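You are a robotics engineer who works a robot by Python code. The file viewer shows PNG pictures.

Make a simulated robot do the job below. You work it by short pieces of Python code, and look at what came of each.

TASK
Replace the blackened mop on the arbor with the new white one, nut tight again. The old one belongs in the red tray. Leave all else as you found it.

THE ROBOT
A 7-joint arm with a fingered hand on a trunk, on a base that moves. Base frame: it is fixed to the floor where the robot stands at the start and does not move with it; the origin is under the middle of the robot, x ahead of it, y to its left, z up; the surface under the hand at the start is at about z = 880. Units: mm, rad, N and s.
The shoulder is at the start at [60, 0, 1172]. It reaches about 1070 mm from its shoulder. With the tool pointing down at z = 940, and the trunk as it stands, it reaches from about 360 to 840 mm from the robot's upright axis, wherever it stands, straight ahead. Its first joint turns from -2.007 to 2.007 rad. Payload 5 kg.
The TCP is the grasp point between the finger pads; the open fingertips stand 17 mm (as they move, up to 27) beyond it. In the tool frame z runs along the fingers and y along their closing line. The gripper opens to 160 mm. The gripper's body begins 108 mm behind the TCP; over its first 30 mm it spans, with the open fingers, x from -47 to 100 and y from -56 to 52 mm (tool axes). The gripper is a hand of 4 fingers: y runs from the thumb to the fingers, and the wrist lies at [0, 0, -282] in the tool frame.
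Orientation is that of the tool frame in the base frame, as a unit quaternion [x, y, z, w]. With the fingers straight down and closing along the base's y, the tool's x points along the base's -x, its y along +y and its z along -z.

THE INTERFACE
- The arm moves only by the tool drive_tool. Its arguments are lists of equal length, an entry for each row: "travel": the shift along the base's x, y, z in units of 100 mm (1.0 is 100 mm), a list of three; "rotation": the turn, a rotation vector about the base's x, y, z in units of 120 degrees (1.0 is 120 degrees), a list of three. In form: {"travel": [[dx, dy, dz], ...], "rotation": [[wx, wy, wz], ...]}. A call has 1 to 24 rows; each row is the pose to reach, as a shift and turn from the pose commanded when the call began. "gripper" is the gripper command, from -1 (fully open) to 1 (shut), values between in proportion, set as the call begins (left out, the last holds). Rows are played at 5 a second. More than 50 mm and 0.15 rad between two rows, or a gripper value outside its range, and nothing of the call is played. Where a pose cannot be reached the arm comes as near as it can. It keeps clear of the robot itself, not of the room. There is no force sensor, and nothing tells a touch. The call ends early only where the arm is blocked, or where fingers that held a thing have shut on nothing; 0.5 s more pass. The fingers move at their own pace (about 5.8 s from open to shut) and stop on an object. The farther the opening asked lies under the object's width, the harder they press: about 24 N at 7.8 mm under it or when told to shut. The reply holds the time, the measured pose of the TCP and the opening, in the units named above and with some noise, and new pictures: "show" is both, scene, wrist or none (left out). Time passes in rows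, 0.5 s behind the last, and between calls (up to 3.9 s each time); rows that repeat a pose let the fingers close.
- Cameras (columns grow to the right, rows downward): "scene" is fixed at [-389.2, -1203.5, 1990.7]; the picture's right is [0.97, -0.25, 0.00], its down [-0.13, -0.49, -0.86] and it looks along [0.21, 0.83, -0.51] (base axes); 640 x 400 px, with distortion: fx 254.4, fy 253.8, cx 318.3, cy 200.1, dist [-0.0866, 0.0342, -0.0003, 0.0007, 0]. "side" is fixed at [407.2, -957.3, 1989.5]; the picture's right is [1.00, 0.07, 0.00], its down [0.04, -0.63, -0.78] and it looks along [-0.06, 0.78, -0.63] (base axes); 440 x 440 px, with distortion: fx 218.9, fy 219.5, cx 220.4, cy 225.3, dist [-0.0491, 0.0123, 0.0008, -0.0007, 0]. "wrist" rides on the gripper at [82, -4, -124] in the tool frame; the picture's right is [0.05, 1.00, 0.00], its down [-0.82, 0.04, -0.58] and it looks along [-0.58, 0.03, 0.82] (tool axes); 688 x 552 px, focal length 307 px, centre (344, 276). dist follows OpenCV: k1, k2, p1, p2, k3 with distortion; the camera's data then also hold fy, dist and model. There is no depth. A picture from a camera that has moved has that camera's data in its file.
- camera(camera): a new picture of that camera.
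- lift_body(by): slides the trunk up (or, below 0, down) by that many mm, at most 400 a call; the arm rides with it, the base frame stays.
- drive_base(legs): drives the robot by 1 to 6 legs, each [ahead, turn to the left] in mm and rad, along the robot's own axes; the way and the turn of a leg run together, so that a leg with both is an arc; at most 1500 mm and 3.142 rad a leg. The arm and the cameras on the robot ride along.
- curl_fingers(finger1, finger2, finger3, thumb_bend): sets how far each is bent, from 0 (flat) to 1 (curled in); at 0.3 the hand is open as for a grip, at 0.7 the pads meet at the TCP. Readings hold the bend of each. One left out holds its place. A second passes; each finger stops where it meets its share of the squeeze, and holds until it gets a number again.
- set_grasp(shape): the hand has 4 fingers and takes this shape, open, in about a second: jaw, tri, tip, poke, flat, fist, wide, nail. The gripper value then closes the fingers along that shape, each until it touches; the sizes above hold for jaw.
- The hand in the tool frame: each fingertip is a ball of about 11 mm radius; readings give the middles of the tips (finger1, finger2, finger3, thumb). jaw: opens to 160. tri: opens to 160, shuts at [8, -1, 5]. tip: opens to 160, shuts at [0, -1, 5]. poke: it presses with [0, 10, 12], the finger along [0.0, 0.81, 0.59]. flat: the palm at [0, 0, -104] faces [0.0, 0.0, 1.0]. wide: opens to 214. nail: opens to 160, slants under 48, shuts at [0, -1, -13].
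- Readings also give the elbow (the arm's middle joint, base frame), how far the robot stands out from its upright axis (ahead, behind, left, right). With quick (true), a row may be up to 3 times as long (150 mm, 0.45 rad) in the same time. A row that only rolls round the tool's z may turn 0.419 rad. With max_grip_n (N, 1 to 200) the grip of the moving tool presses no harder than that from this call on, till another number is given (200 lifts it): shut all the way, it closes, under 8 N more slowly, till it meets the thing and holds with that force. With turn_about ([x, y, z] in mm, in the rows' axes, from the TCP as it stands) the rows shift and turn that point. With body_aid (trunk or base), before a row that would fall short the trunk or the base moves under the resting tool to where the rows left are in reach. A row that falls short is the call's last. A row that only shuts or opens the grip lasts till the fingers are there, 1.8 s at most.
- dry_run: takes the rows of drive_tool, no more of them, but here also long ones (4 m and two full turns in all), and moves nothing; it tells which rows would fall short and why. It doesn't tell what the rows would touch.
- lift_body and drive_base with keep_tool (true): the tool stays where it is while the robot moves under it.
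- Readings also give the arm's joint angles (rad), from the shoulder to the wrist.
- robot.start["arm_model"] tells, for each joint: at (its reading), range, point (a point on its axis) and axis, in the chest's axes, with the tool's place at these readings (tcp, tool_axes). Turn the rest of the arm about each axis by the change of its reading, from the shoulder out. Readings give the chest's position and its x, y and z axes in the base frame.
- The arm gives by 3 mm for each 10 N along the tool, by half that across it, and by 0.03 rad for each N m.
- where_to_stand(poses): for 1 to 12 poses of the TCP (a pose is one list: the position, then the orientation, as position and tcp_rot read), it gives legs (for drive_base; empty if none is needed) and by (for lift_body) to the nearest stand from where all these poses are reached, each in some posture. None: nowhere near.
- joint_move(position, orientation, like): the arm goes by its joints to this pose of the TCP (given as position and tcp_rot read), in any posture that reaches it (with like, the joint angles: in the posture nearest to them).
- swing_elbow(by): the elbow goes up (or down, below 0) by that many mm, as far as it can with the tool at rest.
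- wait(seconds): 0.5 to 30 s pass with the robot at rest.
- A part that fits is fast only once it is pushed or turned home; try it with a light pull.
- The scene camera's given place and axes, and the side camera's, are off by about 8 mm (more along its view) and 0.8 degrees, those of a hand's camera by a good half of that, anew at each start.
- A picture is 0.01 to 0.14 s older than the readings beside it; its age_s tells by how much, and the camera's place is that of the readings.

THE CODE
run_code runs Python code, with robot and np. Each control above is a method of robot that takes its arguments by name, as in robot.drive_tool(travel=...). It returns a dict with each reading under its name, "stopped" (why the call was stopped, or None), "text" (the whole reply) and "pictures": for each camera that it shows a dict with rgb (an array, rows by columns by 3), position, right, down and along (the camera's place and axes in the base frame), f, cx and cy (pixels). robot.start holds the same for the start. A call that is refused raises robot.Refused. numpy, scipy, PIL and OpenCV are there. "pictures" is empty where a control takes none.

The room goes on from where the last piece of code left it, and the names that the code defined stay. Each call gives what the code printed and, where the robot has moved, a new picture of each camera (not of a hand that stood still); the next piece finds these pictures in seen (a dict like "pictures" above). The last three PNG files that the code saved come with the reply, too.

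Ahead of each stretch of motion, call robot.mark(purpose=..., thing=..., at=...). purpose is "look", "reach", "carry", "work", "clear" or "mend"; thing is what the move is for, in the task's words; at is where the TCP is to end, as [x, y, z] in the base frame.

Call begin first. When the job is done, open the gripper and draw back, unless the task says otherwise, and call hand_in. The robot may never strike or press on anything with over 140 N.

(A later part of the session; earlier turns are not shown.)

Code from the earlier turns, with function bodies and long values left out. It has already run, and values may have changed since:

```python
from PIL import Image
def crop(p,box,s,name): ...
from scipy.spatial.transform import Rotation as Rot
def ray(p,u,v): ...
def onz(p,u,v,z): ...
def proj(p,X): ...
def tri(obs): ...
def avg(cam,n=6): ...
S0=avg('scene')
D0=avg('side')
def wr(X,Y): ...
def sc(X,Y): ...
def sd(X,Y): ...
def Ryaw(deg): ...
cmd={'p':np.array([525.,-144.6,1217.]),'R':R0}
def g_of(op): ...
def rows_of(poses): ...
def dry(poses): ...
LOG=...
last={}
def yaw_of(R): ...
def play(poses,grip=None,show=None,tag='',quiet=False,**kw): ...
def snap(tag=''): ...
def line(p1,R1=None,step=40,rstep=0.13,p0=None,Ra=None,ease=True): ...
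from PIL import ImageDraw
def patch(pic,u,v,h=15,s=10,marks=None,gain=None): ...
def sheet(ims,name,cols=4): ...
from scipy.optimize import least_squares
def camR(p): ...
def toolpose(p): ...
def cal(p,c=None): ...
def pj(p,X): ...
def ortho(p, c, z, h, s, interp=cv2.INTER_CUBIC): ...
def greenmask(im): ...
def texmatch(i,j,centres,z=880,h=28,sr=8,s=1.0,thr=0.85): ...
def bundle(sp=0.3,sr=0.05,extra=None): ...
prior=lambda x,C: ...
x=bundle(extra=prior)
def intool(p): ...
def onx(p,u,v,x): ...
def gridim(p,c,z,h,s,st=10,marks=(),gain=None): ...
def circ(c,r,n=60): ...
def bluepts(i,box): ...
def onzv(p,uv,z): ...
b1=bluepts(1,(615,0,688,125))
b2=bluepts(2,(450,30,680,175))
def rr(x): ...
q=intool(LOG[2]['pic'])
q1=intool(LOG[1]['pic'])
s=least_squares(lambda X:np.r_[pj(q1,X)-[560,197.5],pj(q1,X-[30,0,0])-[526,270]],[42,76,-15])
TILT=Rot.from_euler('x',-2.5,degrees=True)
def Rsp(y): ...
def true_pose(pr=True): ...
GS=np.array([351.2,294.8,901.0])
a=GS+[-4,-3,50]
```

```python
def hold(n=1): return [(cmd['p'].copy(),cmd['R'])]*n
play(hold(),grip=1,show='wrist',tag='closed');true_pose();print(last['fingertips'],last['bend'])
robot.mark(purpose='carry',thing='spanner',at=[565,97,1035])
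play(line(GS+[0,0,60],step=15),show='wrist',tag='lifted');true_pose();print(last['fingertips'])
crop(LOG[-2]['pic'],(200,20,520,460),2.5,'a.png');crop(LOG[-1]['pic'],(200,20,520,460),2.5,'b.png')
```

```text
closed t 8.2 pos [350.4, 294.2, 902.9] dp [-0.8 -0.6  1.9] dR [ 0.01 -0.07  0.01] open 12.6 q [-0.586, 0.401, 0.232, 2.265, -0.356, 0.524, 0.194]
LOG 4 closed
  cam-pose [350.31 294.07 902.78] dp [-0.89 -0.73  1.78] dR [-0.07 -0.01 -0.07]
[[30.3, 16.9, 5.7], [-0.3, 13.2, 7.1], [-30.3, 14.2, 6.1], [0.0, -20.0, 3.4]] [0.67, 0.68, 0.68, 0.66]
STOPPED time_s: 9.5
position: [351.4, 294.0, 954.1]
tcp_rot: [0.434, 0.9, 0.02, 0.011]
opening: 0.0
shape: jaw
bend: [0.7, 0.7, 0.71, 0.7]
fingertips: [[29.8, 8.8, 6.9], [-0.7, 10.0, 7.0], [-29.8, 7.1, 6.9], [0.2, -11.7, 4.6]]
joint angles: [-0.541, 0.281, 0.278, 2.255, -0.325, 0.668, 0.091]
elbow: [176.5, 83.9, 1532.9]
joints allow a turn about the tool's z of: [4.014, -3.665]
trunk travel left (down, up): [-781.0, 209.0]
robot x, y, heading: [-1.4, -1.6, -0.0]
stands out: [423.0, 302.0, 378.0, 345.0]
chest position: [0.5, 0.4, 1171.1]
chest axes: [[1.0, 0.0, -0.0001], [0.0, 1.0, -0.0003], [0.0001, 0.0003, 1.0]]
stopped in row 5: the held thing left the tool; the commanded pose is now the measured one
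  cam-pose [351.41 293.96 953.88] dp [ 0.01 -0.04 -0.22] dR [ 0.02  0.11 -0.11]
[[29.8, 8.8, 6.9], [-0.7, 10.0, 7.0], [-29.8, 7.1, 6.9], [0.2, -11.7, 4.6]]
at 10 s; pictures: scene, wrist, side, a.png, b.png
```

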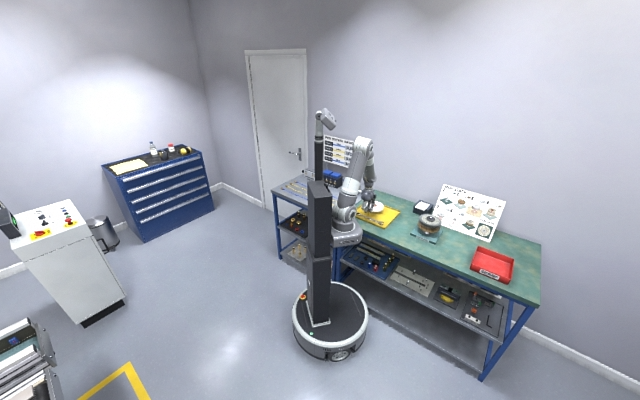

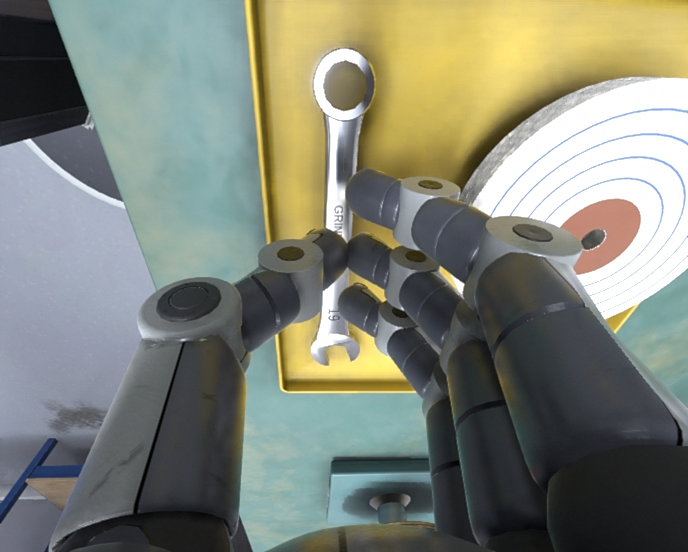

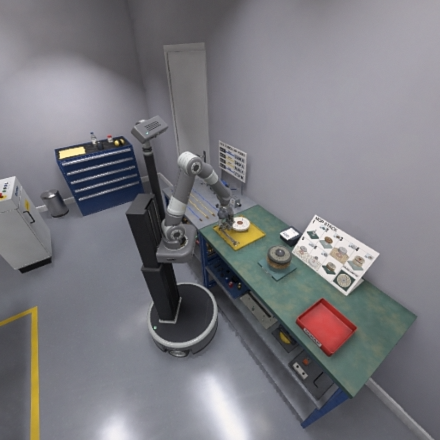

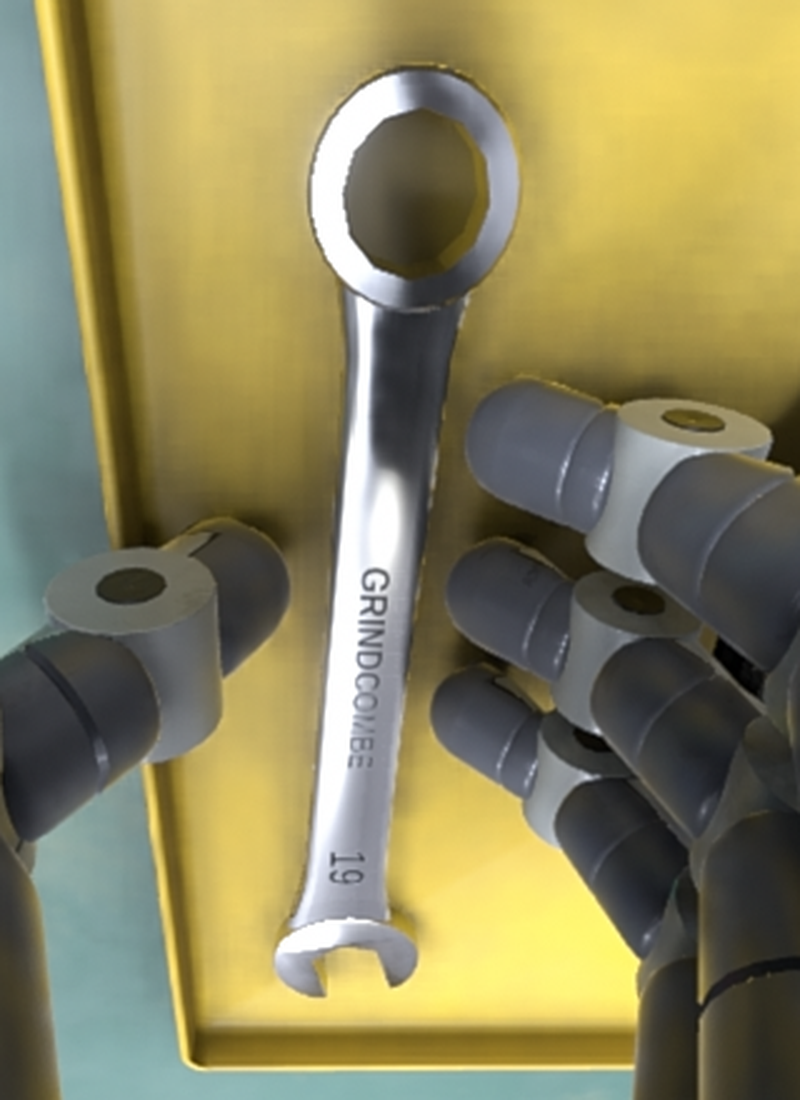

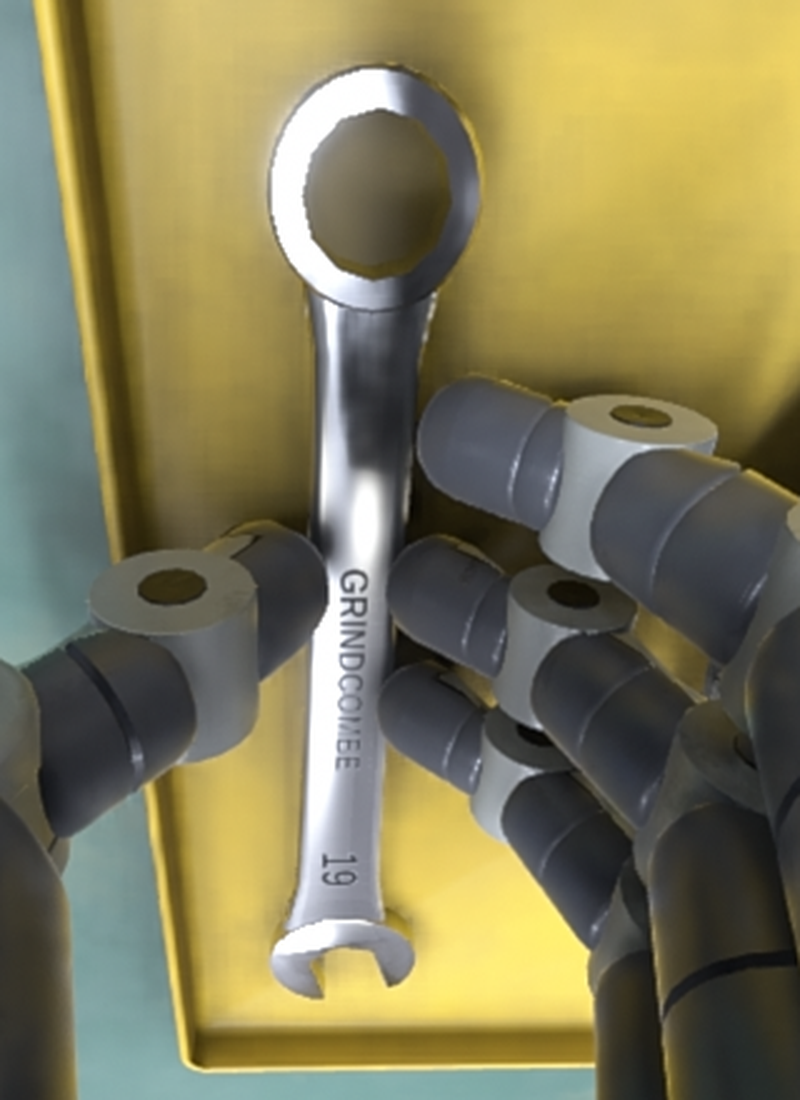

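```python
snap('slipped')
robot.mark(purpose='mend',thing='spanner',at=[377,259,985])
play(line([377,259,985],Ryaw(-50.3),step=25))
r=robot.set_grasp(shape='nail');last.clear();last.update(r);print(r['text']);snap('nail open')
```

```text
LOG 5 slipped
 t 10.8 pos [375.4, 260.9, 986.3] dp [-1.6  1.9  1.3] dR [ 0.05  0.1  -0.01] open 0.0 q [-0.431, 0.227, 0.276, 2.215, -0.307, 0.826, -0.14]
time_s: 11.7
position: [375.4, 260.5, 986.1]
tcp_rot: [0.425, 0.905, 0.0, -0.001]
opening: 160.1
shape: nail
bend: [0.06, 0.31, 0.07, 0.32]
fingertips: [[29.6, 119.5, -10.3], [-0.1, 87.8, 7.7], [-30.0, 118.3, -8.8], [0.1, -85.2, 6.7]]
joint angles: [-0.433, 0.227, 0.276, 2.215, -0.309, 0.826, -0.136]
elbow: [168.8, 63.2, 1541.7]
trunk travel left (down, up): [-781.0, 209.0]
robot x, y, heading: [-1.4, -1.6, -0.0]
stands out: [504.0, 302.0, 376.0, 345.0]
chest position: [0.4, 0.3, 1171.1]
chest axes: [[1.0, 0.0, 0.0], [0.0, 1.0, -0.0001], [0.0, 0.0001, 1.0]]
LOG 6 nail open
at 12 s; pictures: scene, wrist, side
```

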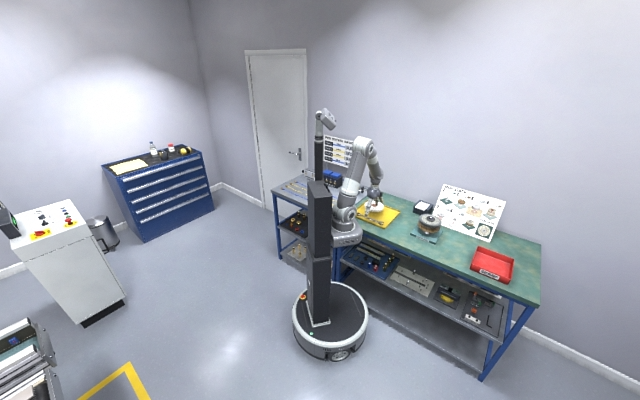

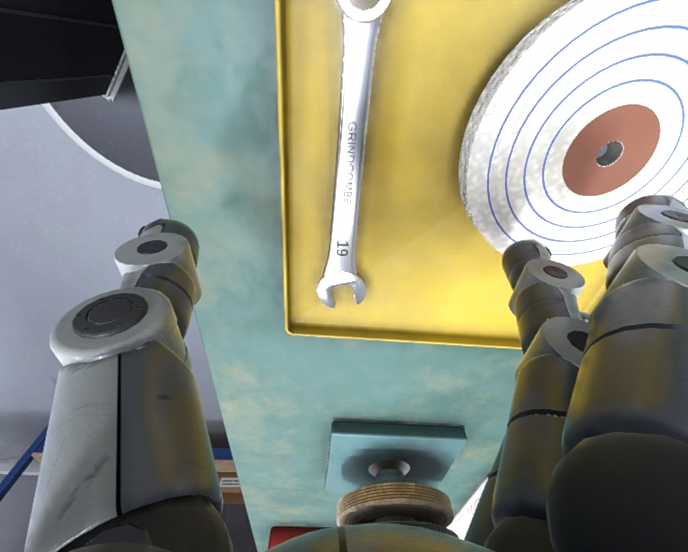

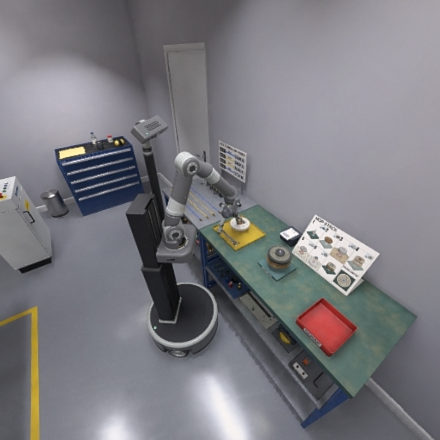

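```python
play(line([377,259,965],step=3),grip=g_of(28),show='wrist',tag='nail28');print(last['fingertips'],last['bend']);true_pose()
crop(LOG[-1]['pic'],(0,0,688,552),2,'a.png')
gridim(cal(LOG[5]['pic']),(400,300),893,145,4).save('b.png')
```

```text
nail28 t 14.0 pos [376.3, 260.3, 964.8] dp [-0.7  1.3 -0.2] dR [-0.1   0.05 -0.01] open 39.7 q [-0.44, 0.272, 0.267, 2.225, -0.314, 0.764, -0.101]
LOG 7 nail28
[[29.6, 119.5, -10.3], [-0.2, 25.2, -11.9], [-30.9, 123.7, -14.2], [0.6, -30.7, -14.7]] [0.05, 0.68, 0.01, 0.5]
  cam-pose [377.08 258.44 964.46] dp [ 0.08 -0.56 -0.54] dR [-0.05  0.1   0.07]
at 14 s; pictures: scene, wrist, side, a.png, b.png
```

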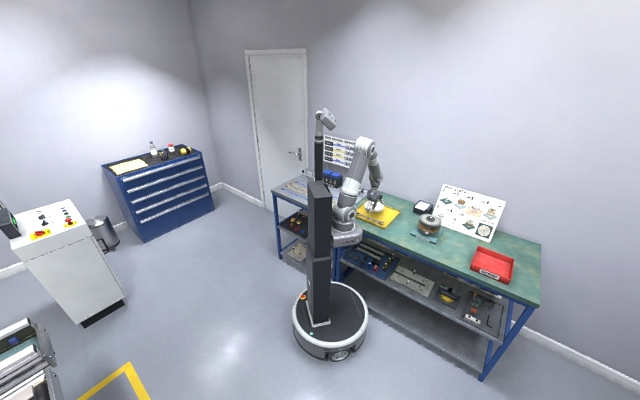

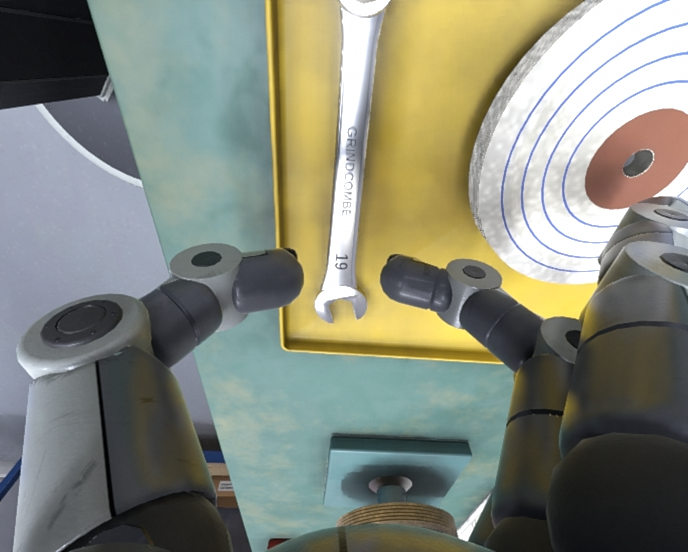

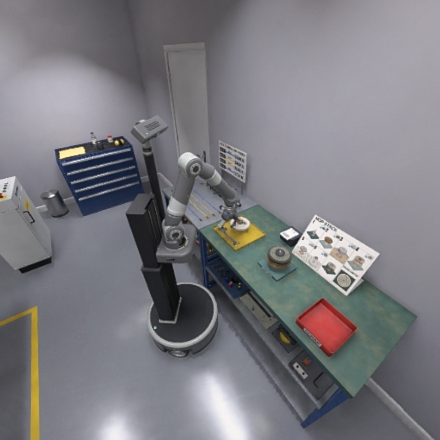

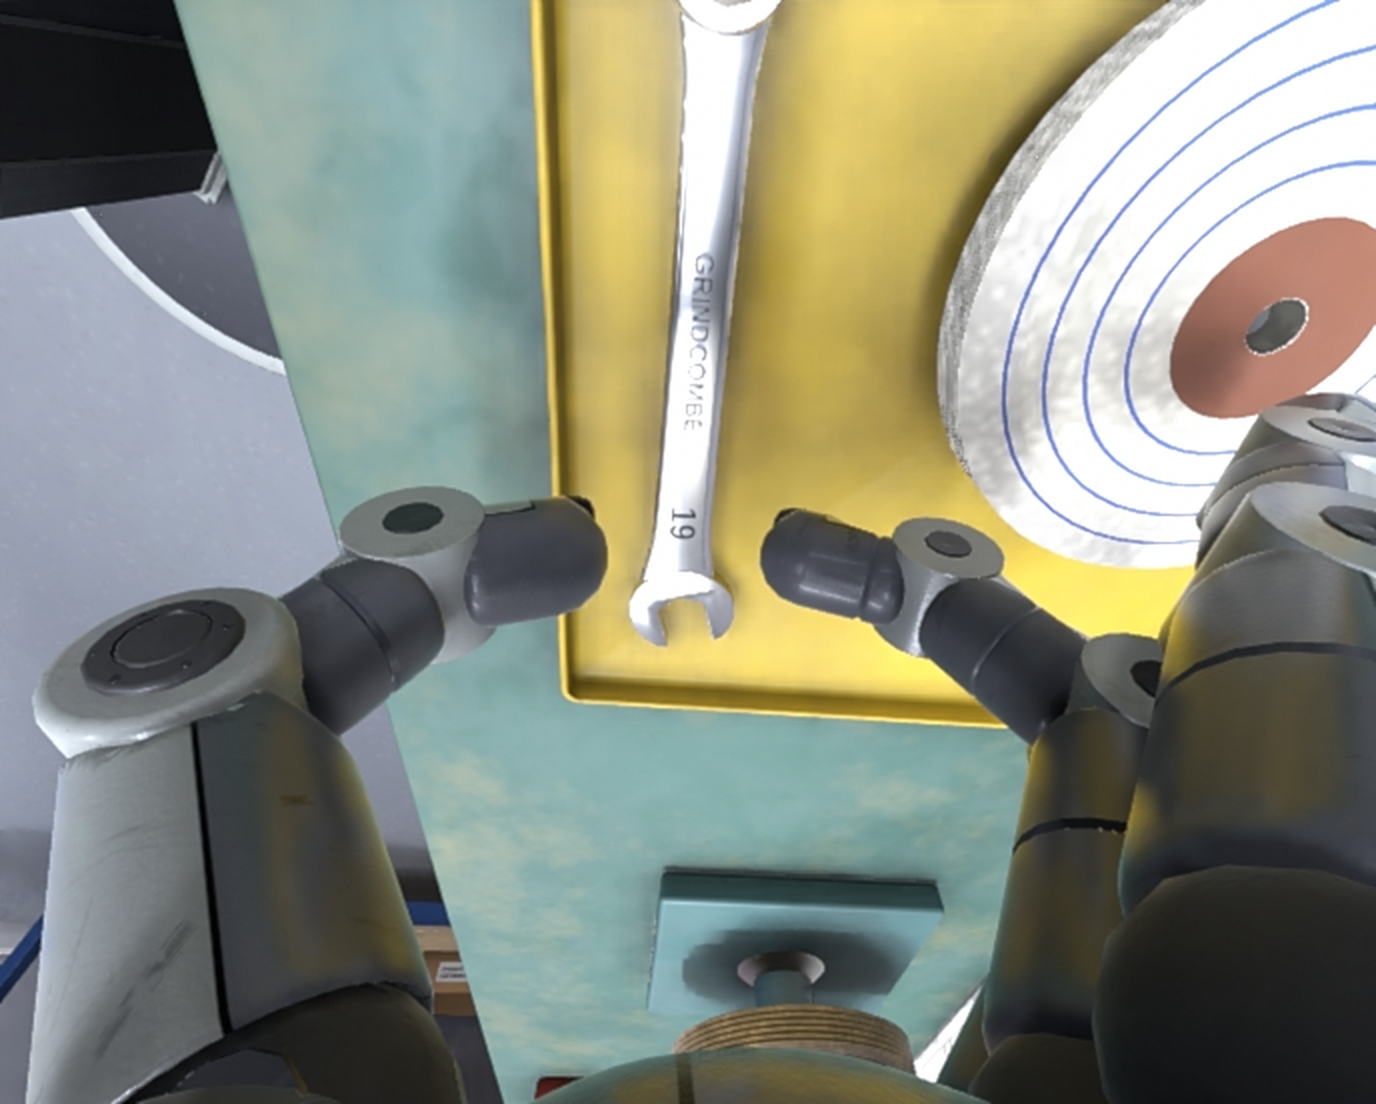

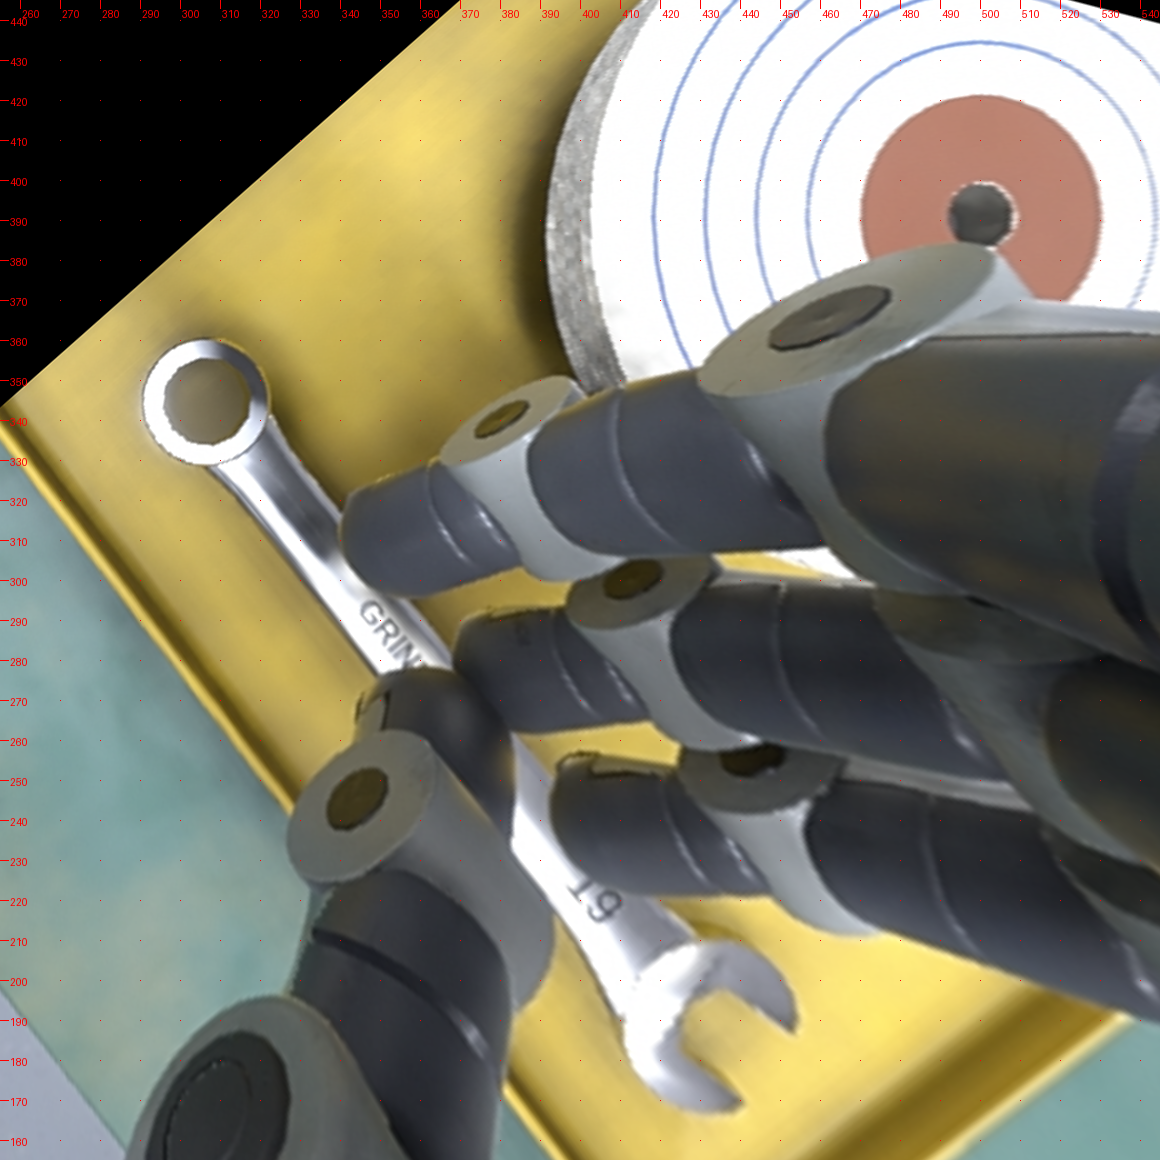

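```python
ES=np.array([0.621,-0.784,0]);EN=np.array([0.784,0.621,0]);O=np.array([309.3,348.3,0])
def sn(X): X=np.array(X)-O; return np.array([X@ES,X@EN,X[2]])
def xy(s,n,z): return O+ES*s+EN*n+[0,0,z]
C=lambda i:cal(LOG[i]['pic'])
X,e=tri([(C(0),580.5,50.5),(C(1),390.3,103),(C(2),299.3,327.2)]);print('rim corner',X,sn(X),e)
sheet([gridim(C(i),(308,346),894,28,9) for i in (2,3,4,5)],'a.png',2)
sheet([patch(LOG[3]['pic'],281,440,h=18,s=12,marks=[pj(C(3),X)]),patch(LOG[5]['pic'],285,387,h=18,s=12,marks=[pj(C(5),X)]),patch(LOG[3]['pic'],338,402,h=36,s=8,marks=[])],'b.png',3)
S1=avg('scene');D1=avg('side')
# calibrate the fixed cameras by a turn, on points known from the wrist
pts=[[699.4,-1,1030],[573.6,14.9,902],[680.8,-124.6,902],X,[428,192,893],[309.9,348.3,893]]
def fit(p,uv):
    s=least_squares(lambda c:np.r_[(proj(cal(p,c),pts)-uv).ravel()/.4,c[:3]/8,c[3:]/.8],np.zeros(6));print(s.x,np.abs(s.fun[:12]).max()*.4);return s.x
CS=fit(S0,np.array([sc(857,320),sc(652,478),sc(907,580),sc(395,428),sc(358,380),sc(135,290)]))
CD=fit(D0,np.array([sd(752,460),sd(527,570),sd(720,750),sd(303,452),sd(308,378),sd(160,238)]))
for XY in [(80,226),(303,452),(607,303),(365,101)]: print('yellow',sn(onz(cal(D0,CD),*sd(*XY),X[2])))
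```

```text
rim corner [423.55 122.1  899.62] [248.29 -50.9  899.62] [array([ 1. , -0.9]), array([-0.8,  1.2]), array([ 0.4, -0.5])]
[-1.74 -1.55 -5.23  0.27 -0.48 -0.25] 0.50068476766819
[-0.6  -0.26 -3.06 -0.34 -0.12  0.48] 0.5999564165832112
yellow [-41.63 -46.74 899.62]
yellow [253.81 -53.17 899.62]
yellow [261.18 228.08 899.62]
yellow [-42.16 238.6  899.62]
at 14 s; pictures: a.png, b.png
```

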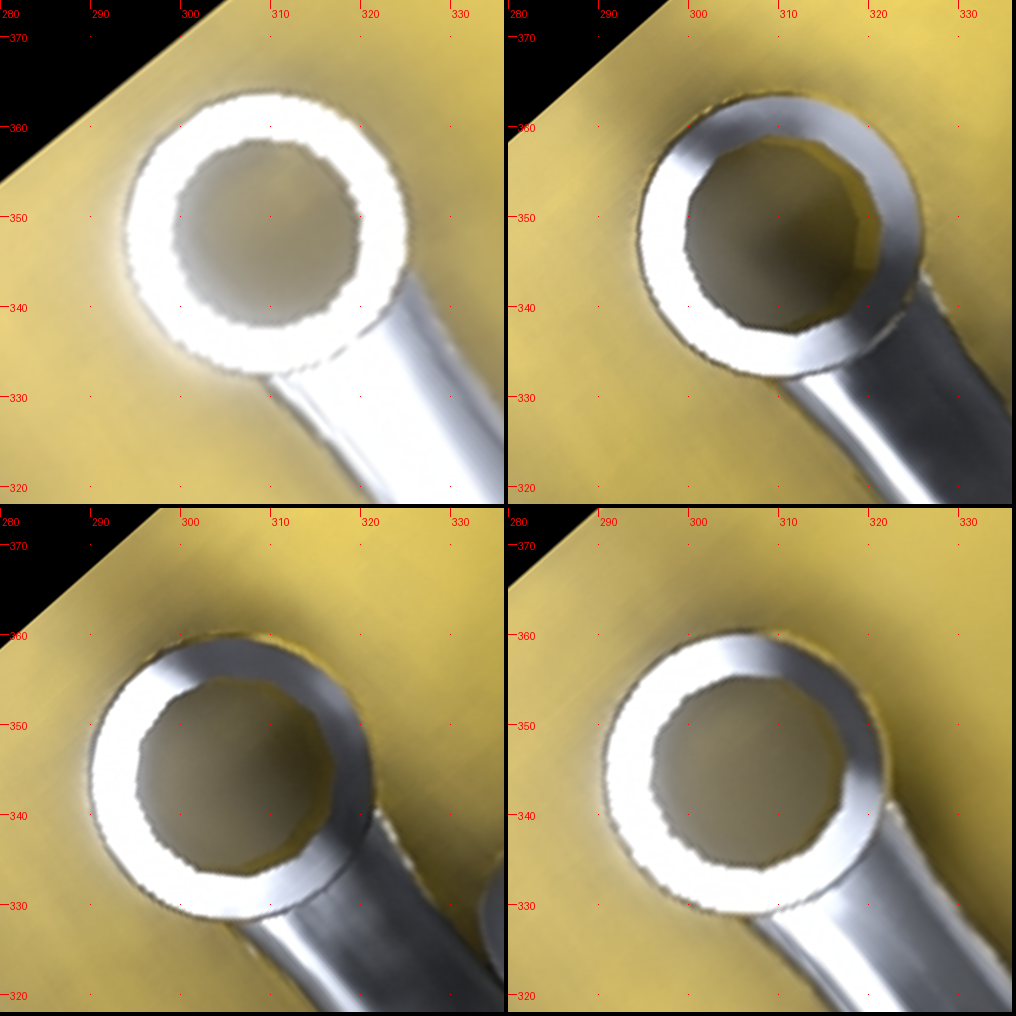

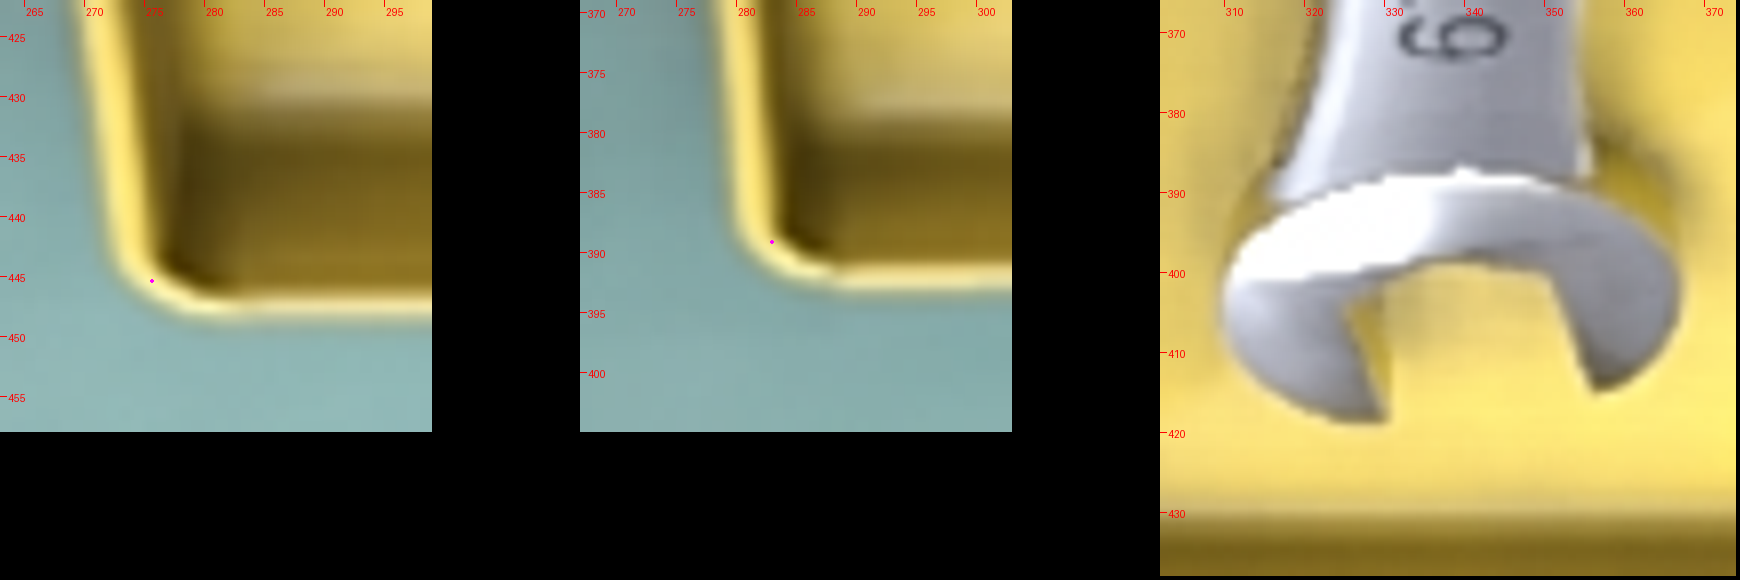

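```python
def shape(s):
    r=robot.set_grasp(shape=s);last.clear();last.update(r);print(s,r['position'],r['opening'],r['fingertips'],r['stopped'])
RING=np.array([306.4,344.7,901.5])
robot.mark(purpose='mend',thing='spanner',at=RING.tolist())
shape('jaw')
p1=RING+[0,0,58]
n=17;p0=cmd['p'].copy()
rows=line(p1,Rsp(-42),step=1.25*np.linalg.norm(p1-p0)/n+.01)
play(rows,grip=g_of(46),show='wrist',tag='over ring');true_pose()
gridim(C(len(LOG)-1),(310,345),898,80,6).save('a.png')
```

```text
jaw [376.4, 260.4, 964.9] 159.1 [[29.9, 90.8, 5.7], [-0.7, 88.7, 6.7], [-30.4, 90.8, 6.9], [0.1, -89.1, 6.3]] None
over ring t 18.7 pos [304.9, 344.3, 960.2] dp [-1.5 -0.4  0.7] dR [-0.11  0.14  0.02] open 46.8 q [-0.642, 0.295, 0.344, 2.22, -0.363, 0.707, 0.098]
LOG 8 over ring
  cam-pose [303.92 344.71 958.87] dp [-2.48  0.01 -0.63] dR [-0.15  0.31 -0.08]
at 19 s; pictures: scene, wrist, side, a.png
```

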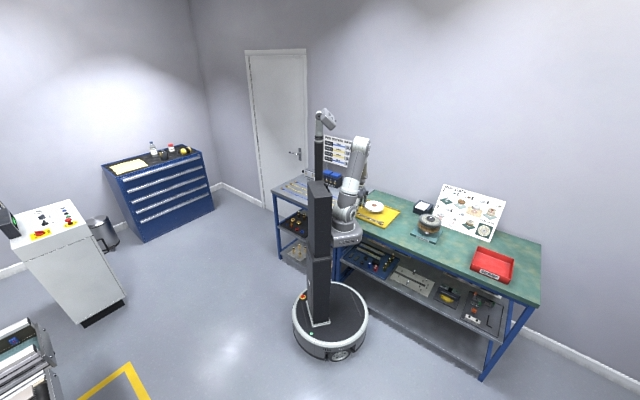

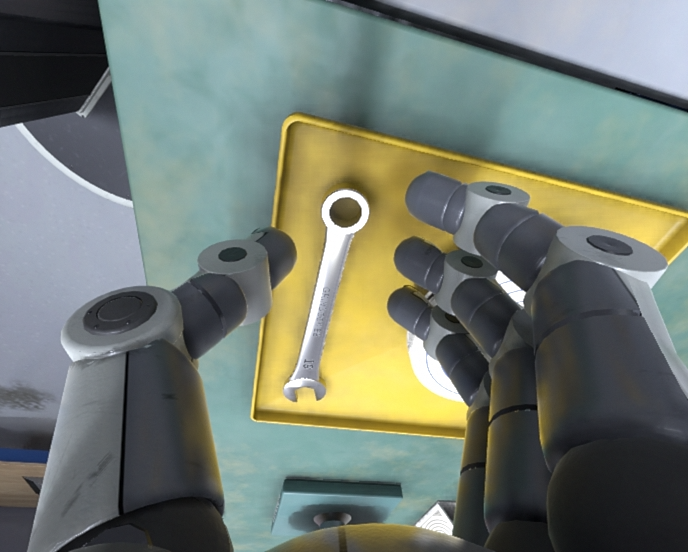

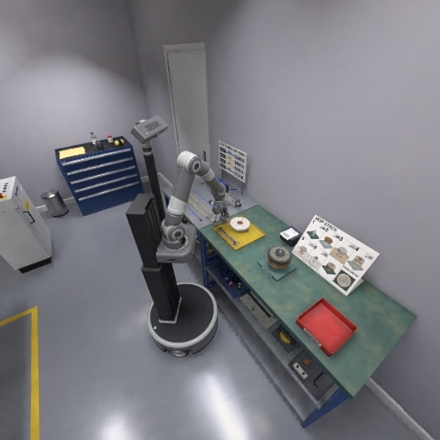

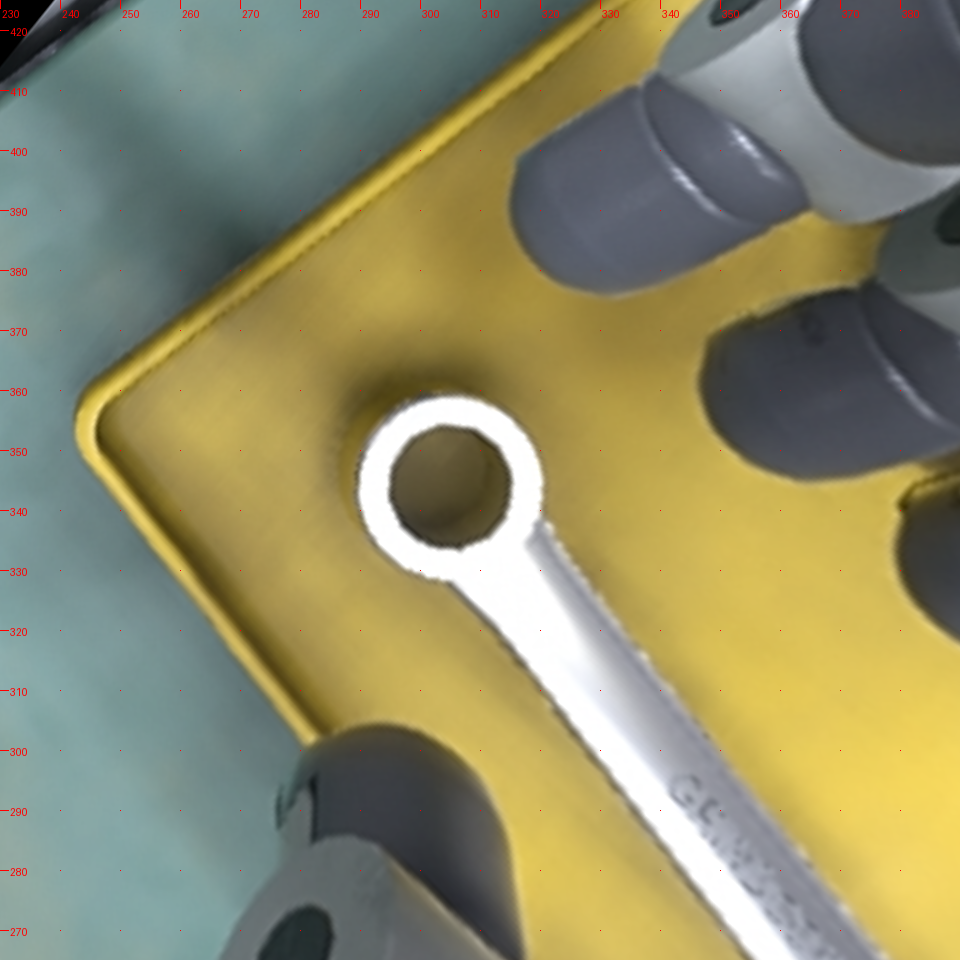

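```python
G=np.array([306.4+1.8,344.7+1.0,901.5])
play(line(G,step=14),grip=g_of(38),show='wrist',tag='at ring');tp,tR=true_pose();print(last['fingertips'])
if tp[2]<904:
    play(hold(),grip=1,show='wrist',tag='ring closed',max_grip_n=15);true_pose();print(last['fingertips'])
    play(line(G+[0,0,20],step=7),show='wrist',tag='ring up');true_pose();print(last['fingertips'])
sheet([patch(L['pic'],350,290,h=150,s=2,marks=[]) for L in LOG[-3:]],'a.png',3)
```

```text
at ring t 20.3 pos [308.9, 346.7, 904.0] dp [0.7 1.  2.5] dR [-0.11  0.14  0.02] open 37.0 q [-0.689, 0.428, 0.29, 2.227, -0.407, 0.553, 0.209]
LOG 9 at ring
  cam-pose [309.31 345.55 902.29] dp [ 1.11 -0.15  0.79] dR [-0.16  0.3  -0.12]
[[29.7, 28.2, 6.8], [-0.5, 29.5, 5.9], [-29.9, 29.3, 6.3], [0.4, -30.1, 2.4]]
ring closed t 22.5 pos [307.6, 345.7, 902.7] dp [-0.6  0.   1.2] dR [-0.18  0.29  0.06] open 18.4 q [-0.693, 0.428, 0.288, 2.227, -0.408, 0.555, 0.209]
LOG 10 ring closed
  cam-pose [307.72 345.95 902.56] dp [-0.48  0.25  1.06] dR [-0.21  0.27  0.07]
[[29.9, 7.5, 6.0], [-0.2, 22.3, 5.9], [-29.3, 10.5, 5.9], [-0.4, -25.2, 3.5]]
STOPPED time_s: 23.7
position: [306.4, 345.7, 922.1]
tcp_rot: [0.359, 0.933, 0.019, 0.006]
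opening: 4.7
shape: jaw
bend: [0.71, 0.67, 0.71, 0.67]
fingertips: [[29.3, 6.9, 7.3], [-0.3, 16.9, 6.0], [-30.3, 6.6, 6.3], [0.1, -18.1, 4.1]]
joint angles: [-0.672, 0.38, 0.311, 2.229, -0.393, 0.602, 0.173]
elbow: [194.4, 118.0, 1516.3]
joints allow a turn about the tool's z of: [3.84, -3.665]
trunk travel left (down, up): [-781.0, 209.0]
robot x, y, heading: [-1.4, -1.6, -0.0]
stands out: [378.0, 302.0, 418.0, 345.0]
chest position: [0.5, 0.4, 1171.1]
chest axes: [[1.0, 0.0, -0.0001], [0.0, 1.0, -0.0002], [0.0001, 0.0002, 1.0]]
stopped in row 4: the held thing left the tool; the commanded pose is now the measured one
  cam-pose [307.28 346.55 921.68] dp [ 0.88  0.85 -0.42] dR [ 0.02 -0.03  0.1 ]
[[29.3, 6.9, 7.3], [-0.3, 16.9, 6.0], [-30.3, 6.6, 6.3], [0.1, -18.1, 4.1]]
at 24 s; pictures: scene, wrist, side, a.png
```

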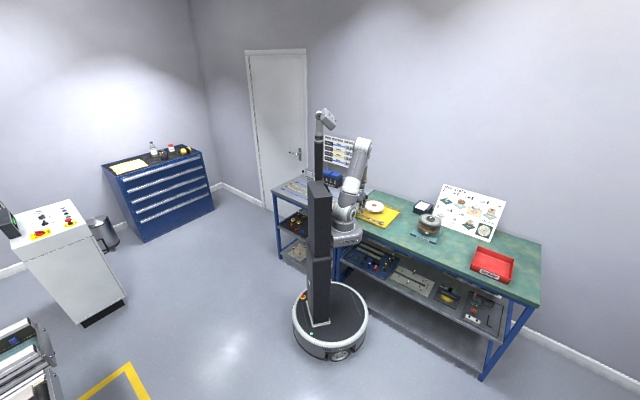

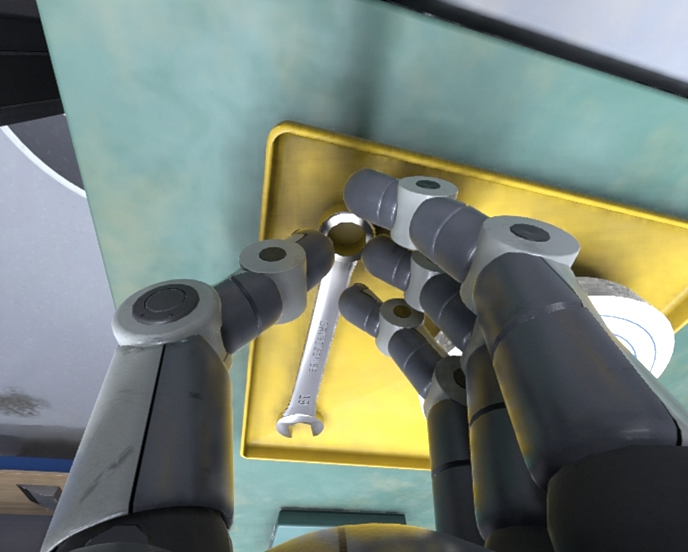

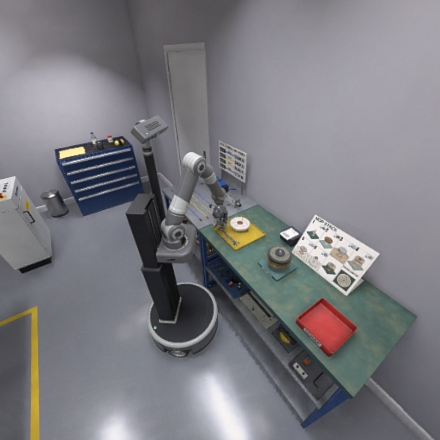

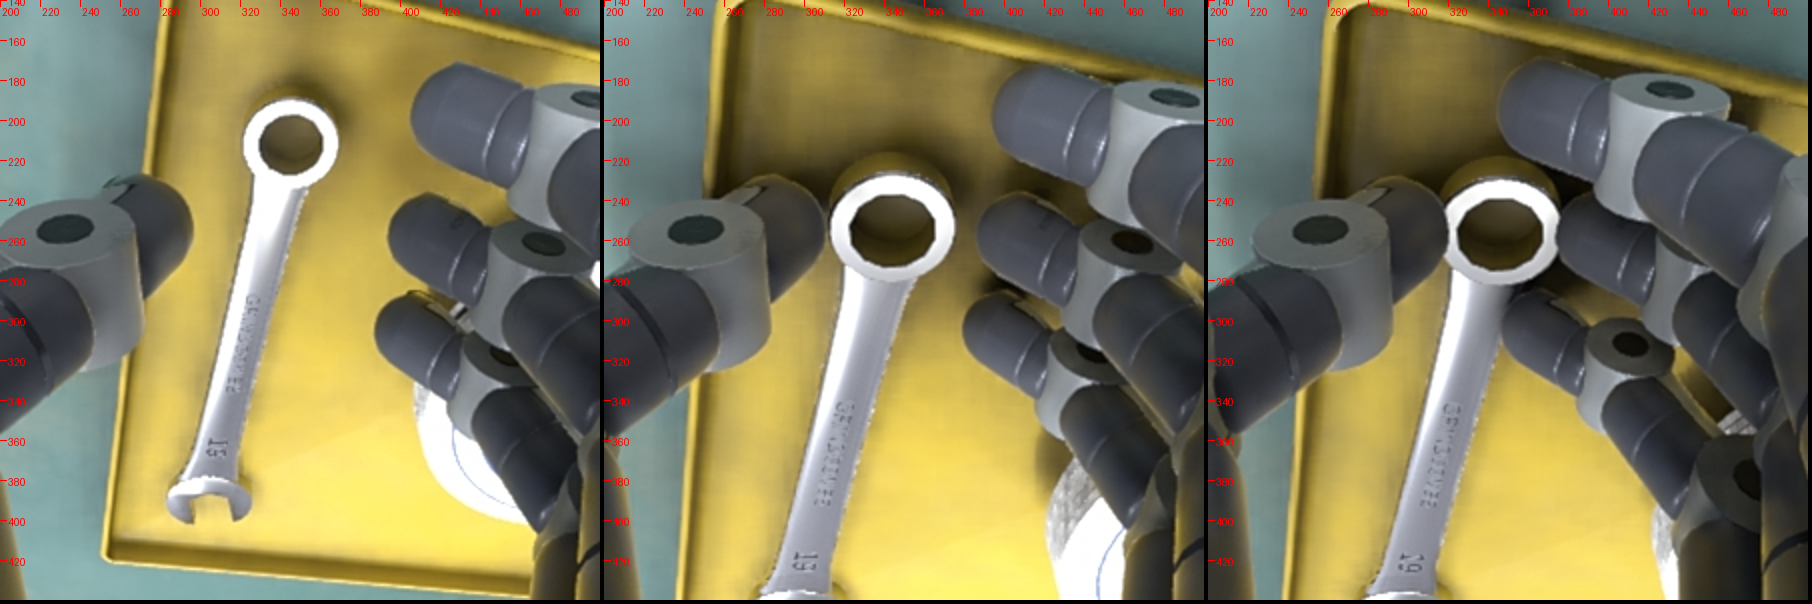

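```python
snap('slip2');i=len(LOG)-1
H0=np.array([433.0,188.3,0]); 
def dirv(y): return np.array([np.cos(np.radians(y)),np.sin(np.radians(y)),0])
YS=-51.6+27
G0=H0-70*dirv(-50.8)+1*dirv(39)+[0,0,902.6]
H1=xy(220,-22,0);G1=H1-70*dirv(YS)+1*dirv(YS+90)+[0,0,902.6]
robot.mark(purpose='mend',thing='spanner',at=G1.tolist())
a=G0+[0,0,20]
play(line(a,Rsp(-50.8),step=35)+line(G0,Rsp(-50.8),p0=a,Ra=Rsp(-50.8),step=9),grip=g_of(32),show='wrist',tag='at shank');true_pose()
play(hold(),grip=g_of(12),max_grip_n=8,tag='light');true_pose();print(last['fingertips'])
play(line(G1,Rsp(YS),step=6,rstep=0.07),show='wrist',tag='slid');true_pose();print(last['fingertips'])
gridim(C(len(LOG)-1),(420,270),893,150,3.5,marks=[H1,H1-203*dirv(YS)]).save('a.png')
```

```text
LOG 11 slip2
at shank t 25.8 pos [389.7, 243.1, 904.1] dp [ 0.2 -0.1  1.5] dR [ 0.15 -0.03  0.08] open 31.6 q [-0.412, 0.393, 0.239, 2.278, -0.332, 0.517, -0.005]
LOG 12 at shank
  cam-pose [390.82 242.31 903.65] dp [ 1.29 -0.87  1.05] dR [0.06 0.18 0.15]
light t 27.1 pos [389.8, 242.7, 903.5] dp [ 0.3 -0.5  0.9] dR [0.2  0.07 0.08] open 13.5 q [-0.412, 0.393, 0.239, 2.279, -0.33, 0.511, -0.003]
  cam-pose [389.54 244.53 902.54] dp [ 0.    1.36 -0.06] dR [0.12 0.13 0.05]
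[[29.7, 14.9, 5.8], [0.3, 14.9, 6.8], [-30.1, 15.7, 5.3], [-0.3, -19.1, 2.8]]
slid t 29.9 pos [367.8, 194.6, 906.3] dp [2.4 2.4 3.7] dR [ 0.25 -0.32 -0.59] open 11.7 q [-0.182, 0.325, 0.384, 2.412, -0.361, 0.454, -0.476]
LOG 13 slid
  cam-pose [368.2  193.59 904.98] dp [2.76 1.38 2.38] dR [ 0.3  -0.16 -0.63]
[[30.3, 21.7, 6.7], [0.3, 14.9, 6.8], [-29.8, 16.2, 5.5], [0.0, -17.5, 3.0]]
at 30 s; pictures: scene, wrist, side, a.png
```

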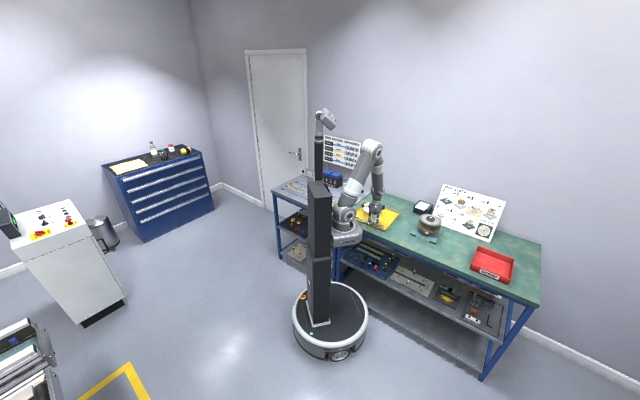

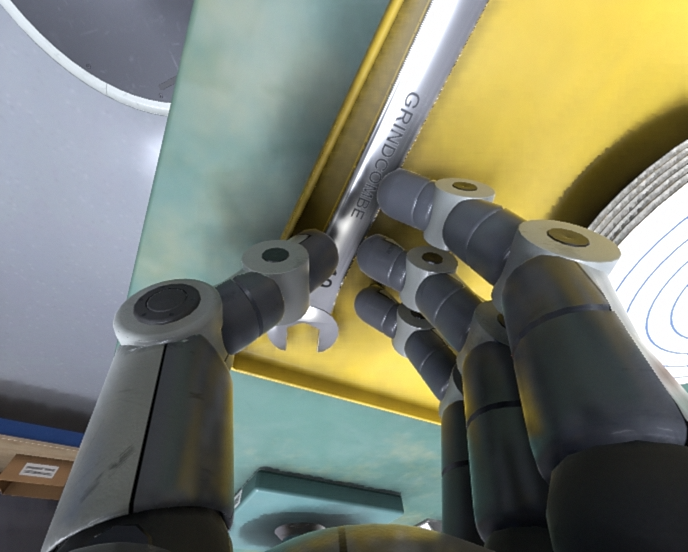

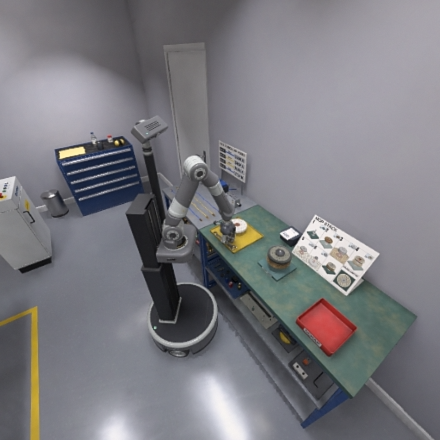

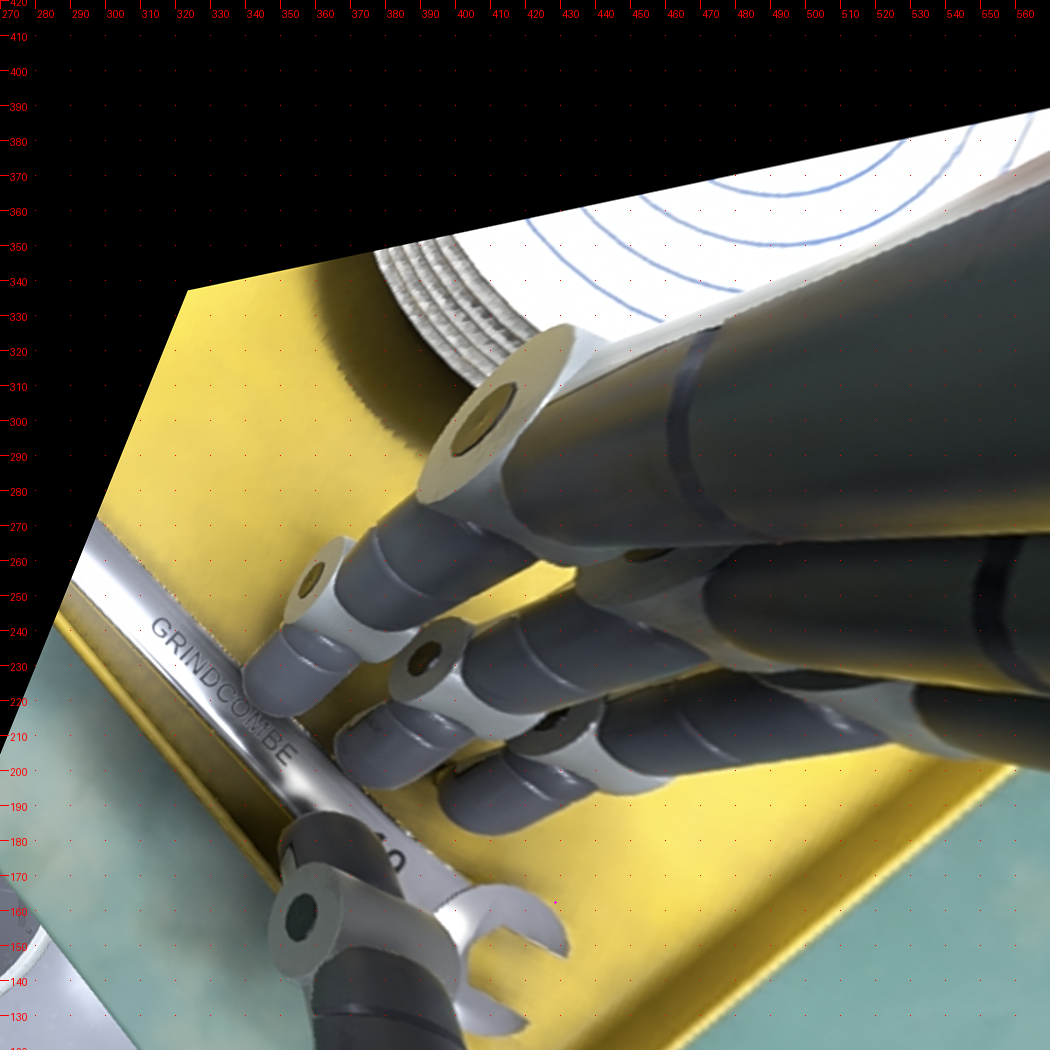

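```python
i=len(LOG)-1;p=C(i)
for uv in [(390,3),(286,232),(231,366),(438,421)]: print(sn(onz(p,*uv,898)))
def mopfit(i,box,c0,z=933):
    b=bluepts(i,box);P=onzv(C(i),b,z)[:,:2];rs=np.array([33.94,43.95,53.92,63.91])
    def f(c):
        d=np.linalg.norm(P-c,axis=1)[:,None]-rs; return d[np.arange(len(P)),np.abs(d).argmin(1)]
    best=min((least_squares(f,np.array(c0)+[dx,dy],loss='cauchy',f_scale=.6) for dx in range(-12,13,6) for dy in range(-12,13,6)),key=lambda s:s.cost)
    print('mop',best.x,best.cost/len(P),len(P),sn([*best.x,0]));return best.x
mopfit(i,(620,160,688,330),(427,360))
for XY in [(300,253),(380,176),(414,145)]: print(sn([*XY,0]))
print(sn(cmd['p']))
patch(p,344,250,h=240,s=2,marks=[(390,3),(286,232),(231,366),(438,421)]).save('a.png')
```

```text
[ 70.22 -85.49 898.  ]
[161.08 -82.6  898.  ]
[265.5  -75.95 898.  ]
[261.11  91.67 898.  ]
mop [432.91 353.92] 0.05176501705764039 503 [ 72.36 100.4    0.  ]
[ 68.94 -66.47   0.  ]
[178.99 -51.57   0.  ]
[224.41 -44.16   0.  ]
[157.24 -52.92 902.6 ]
at 30 s; pictures: a.png
```

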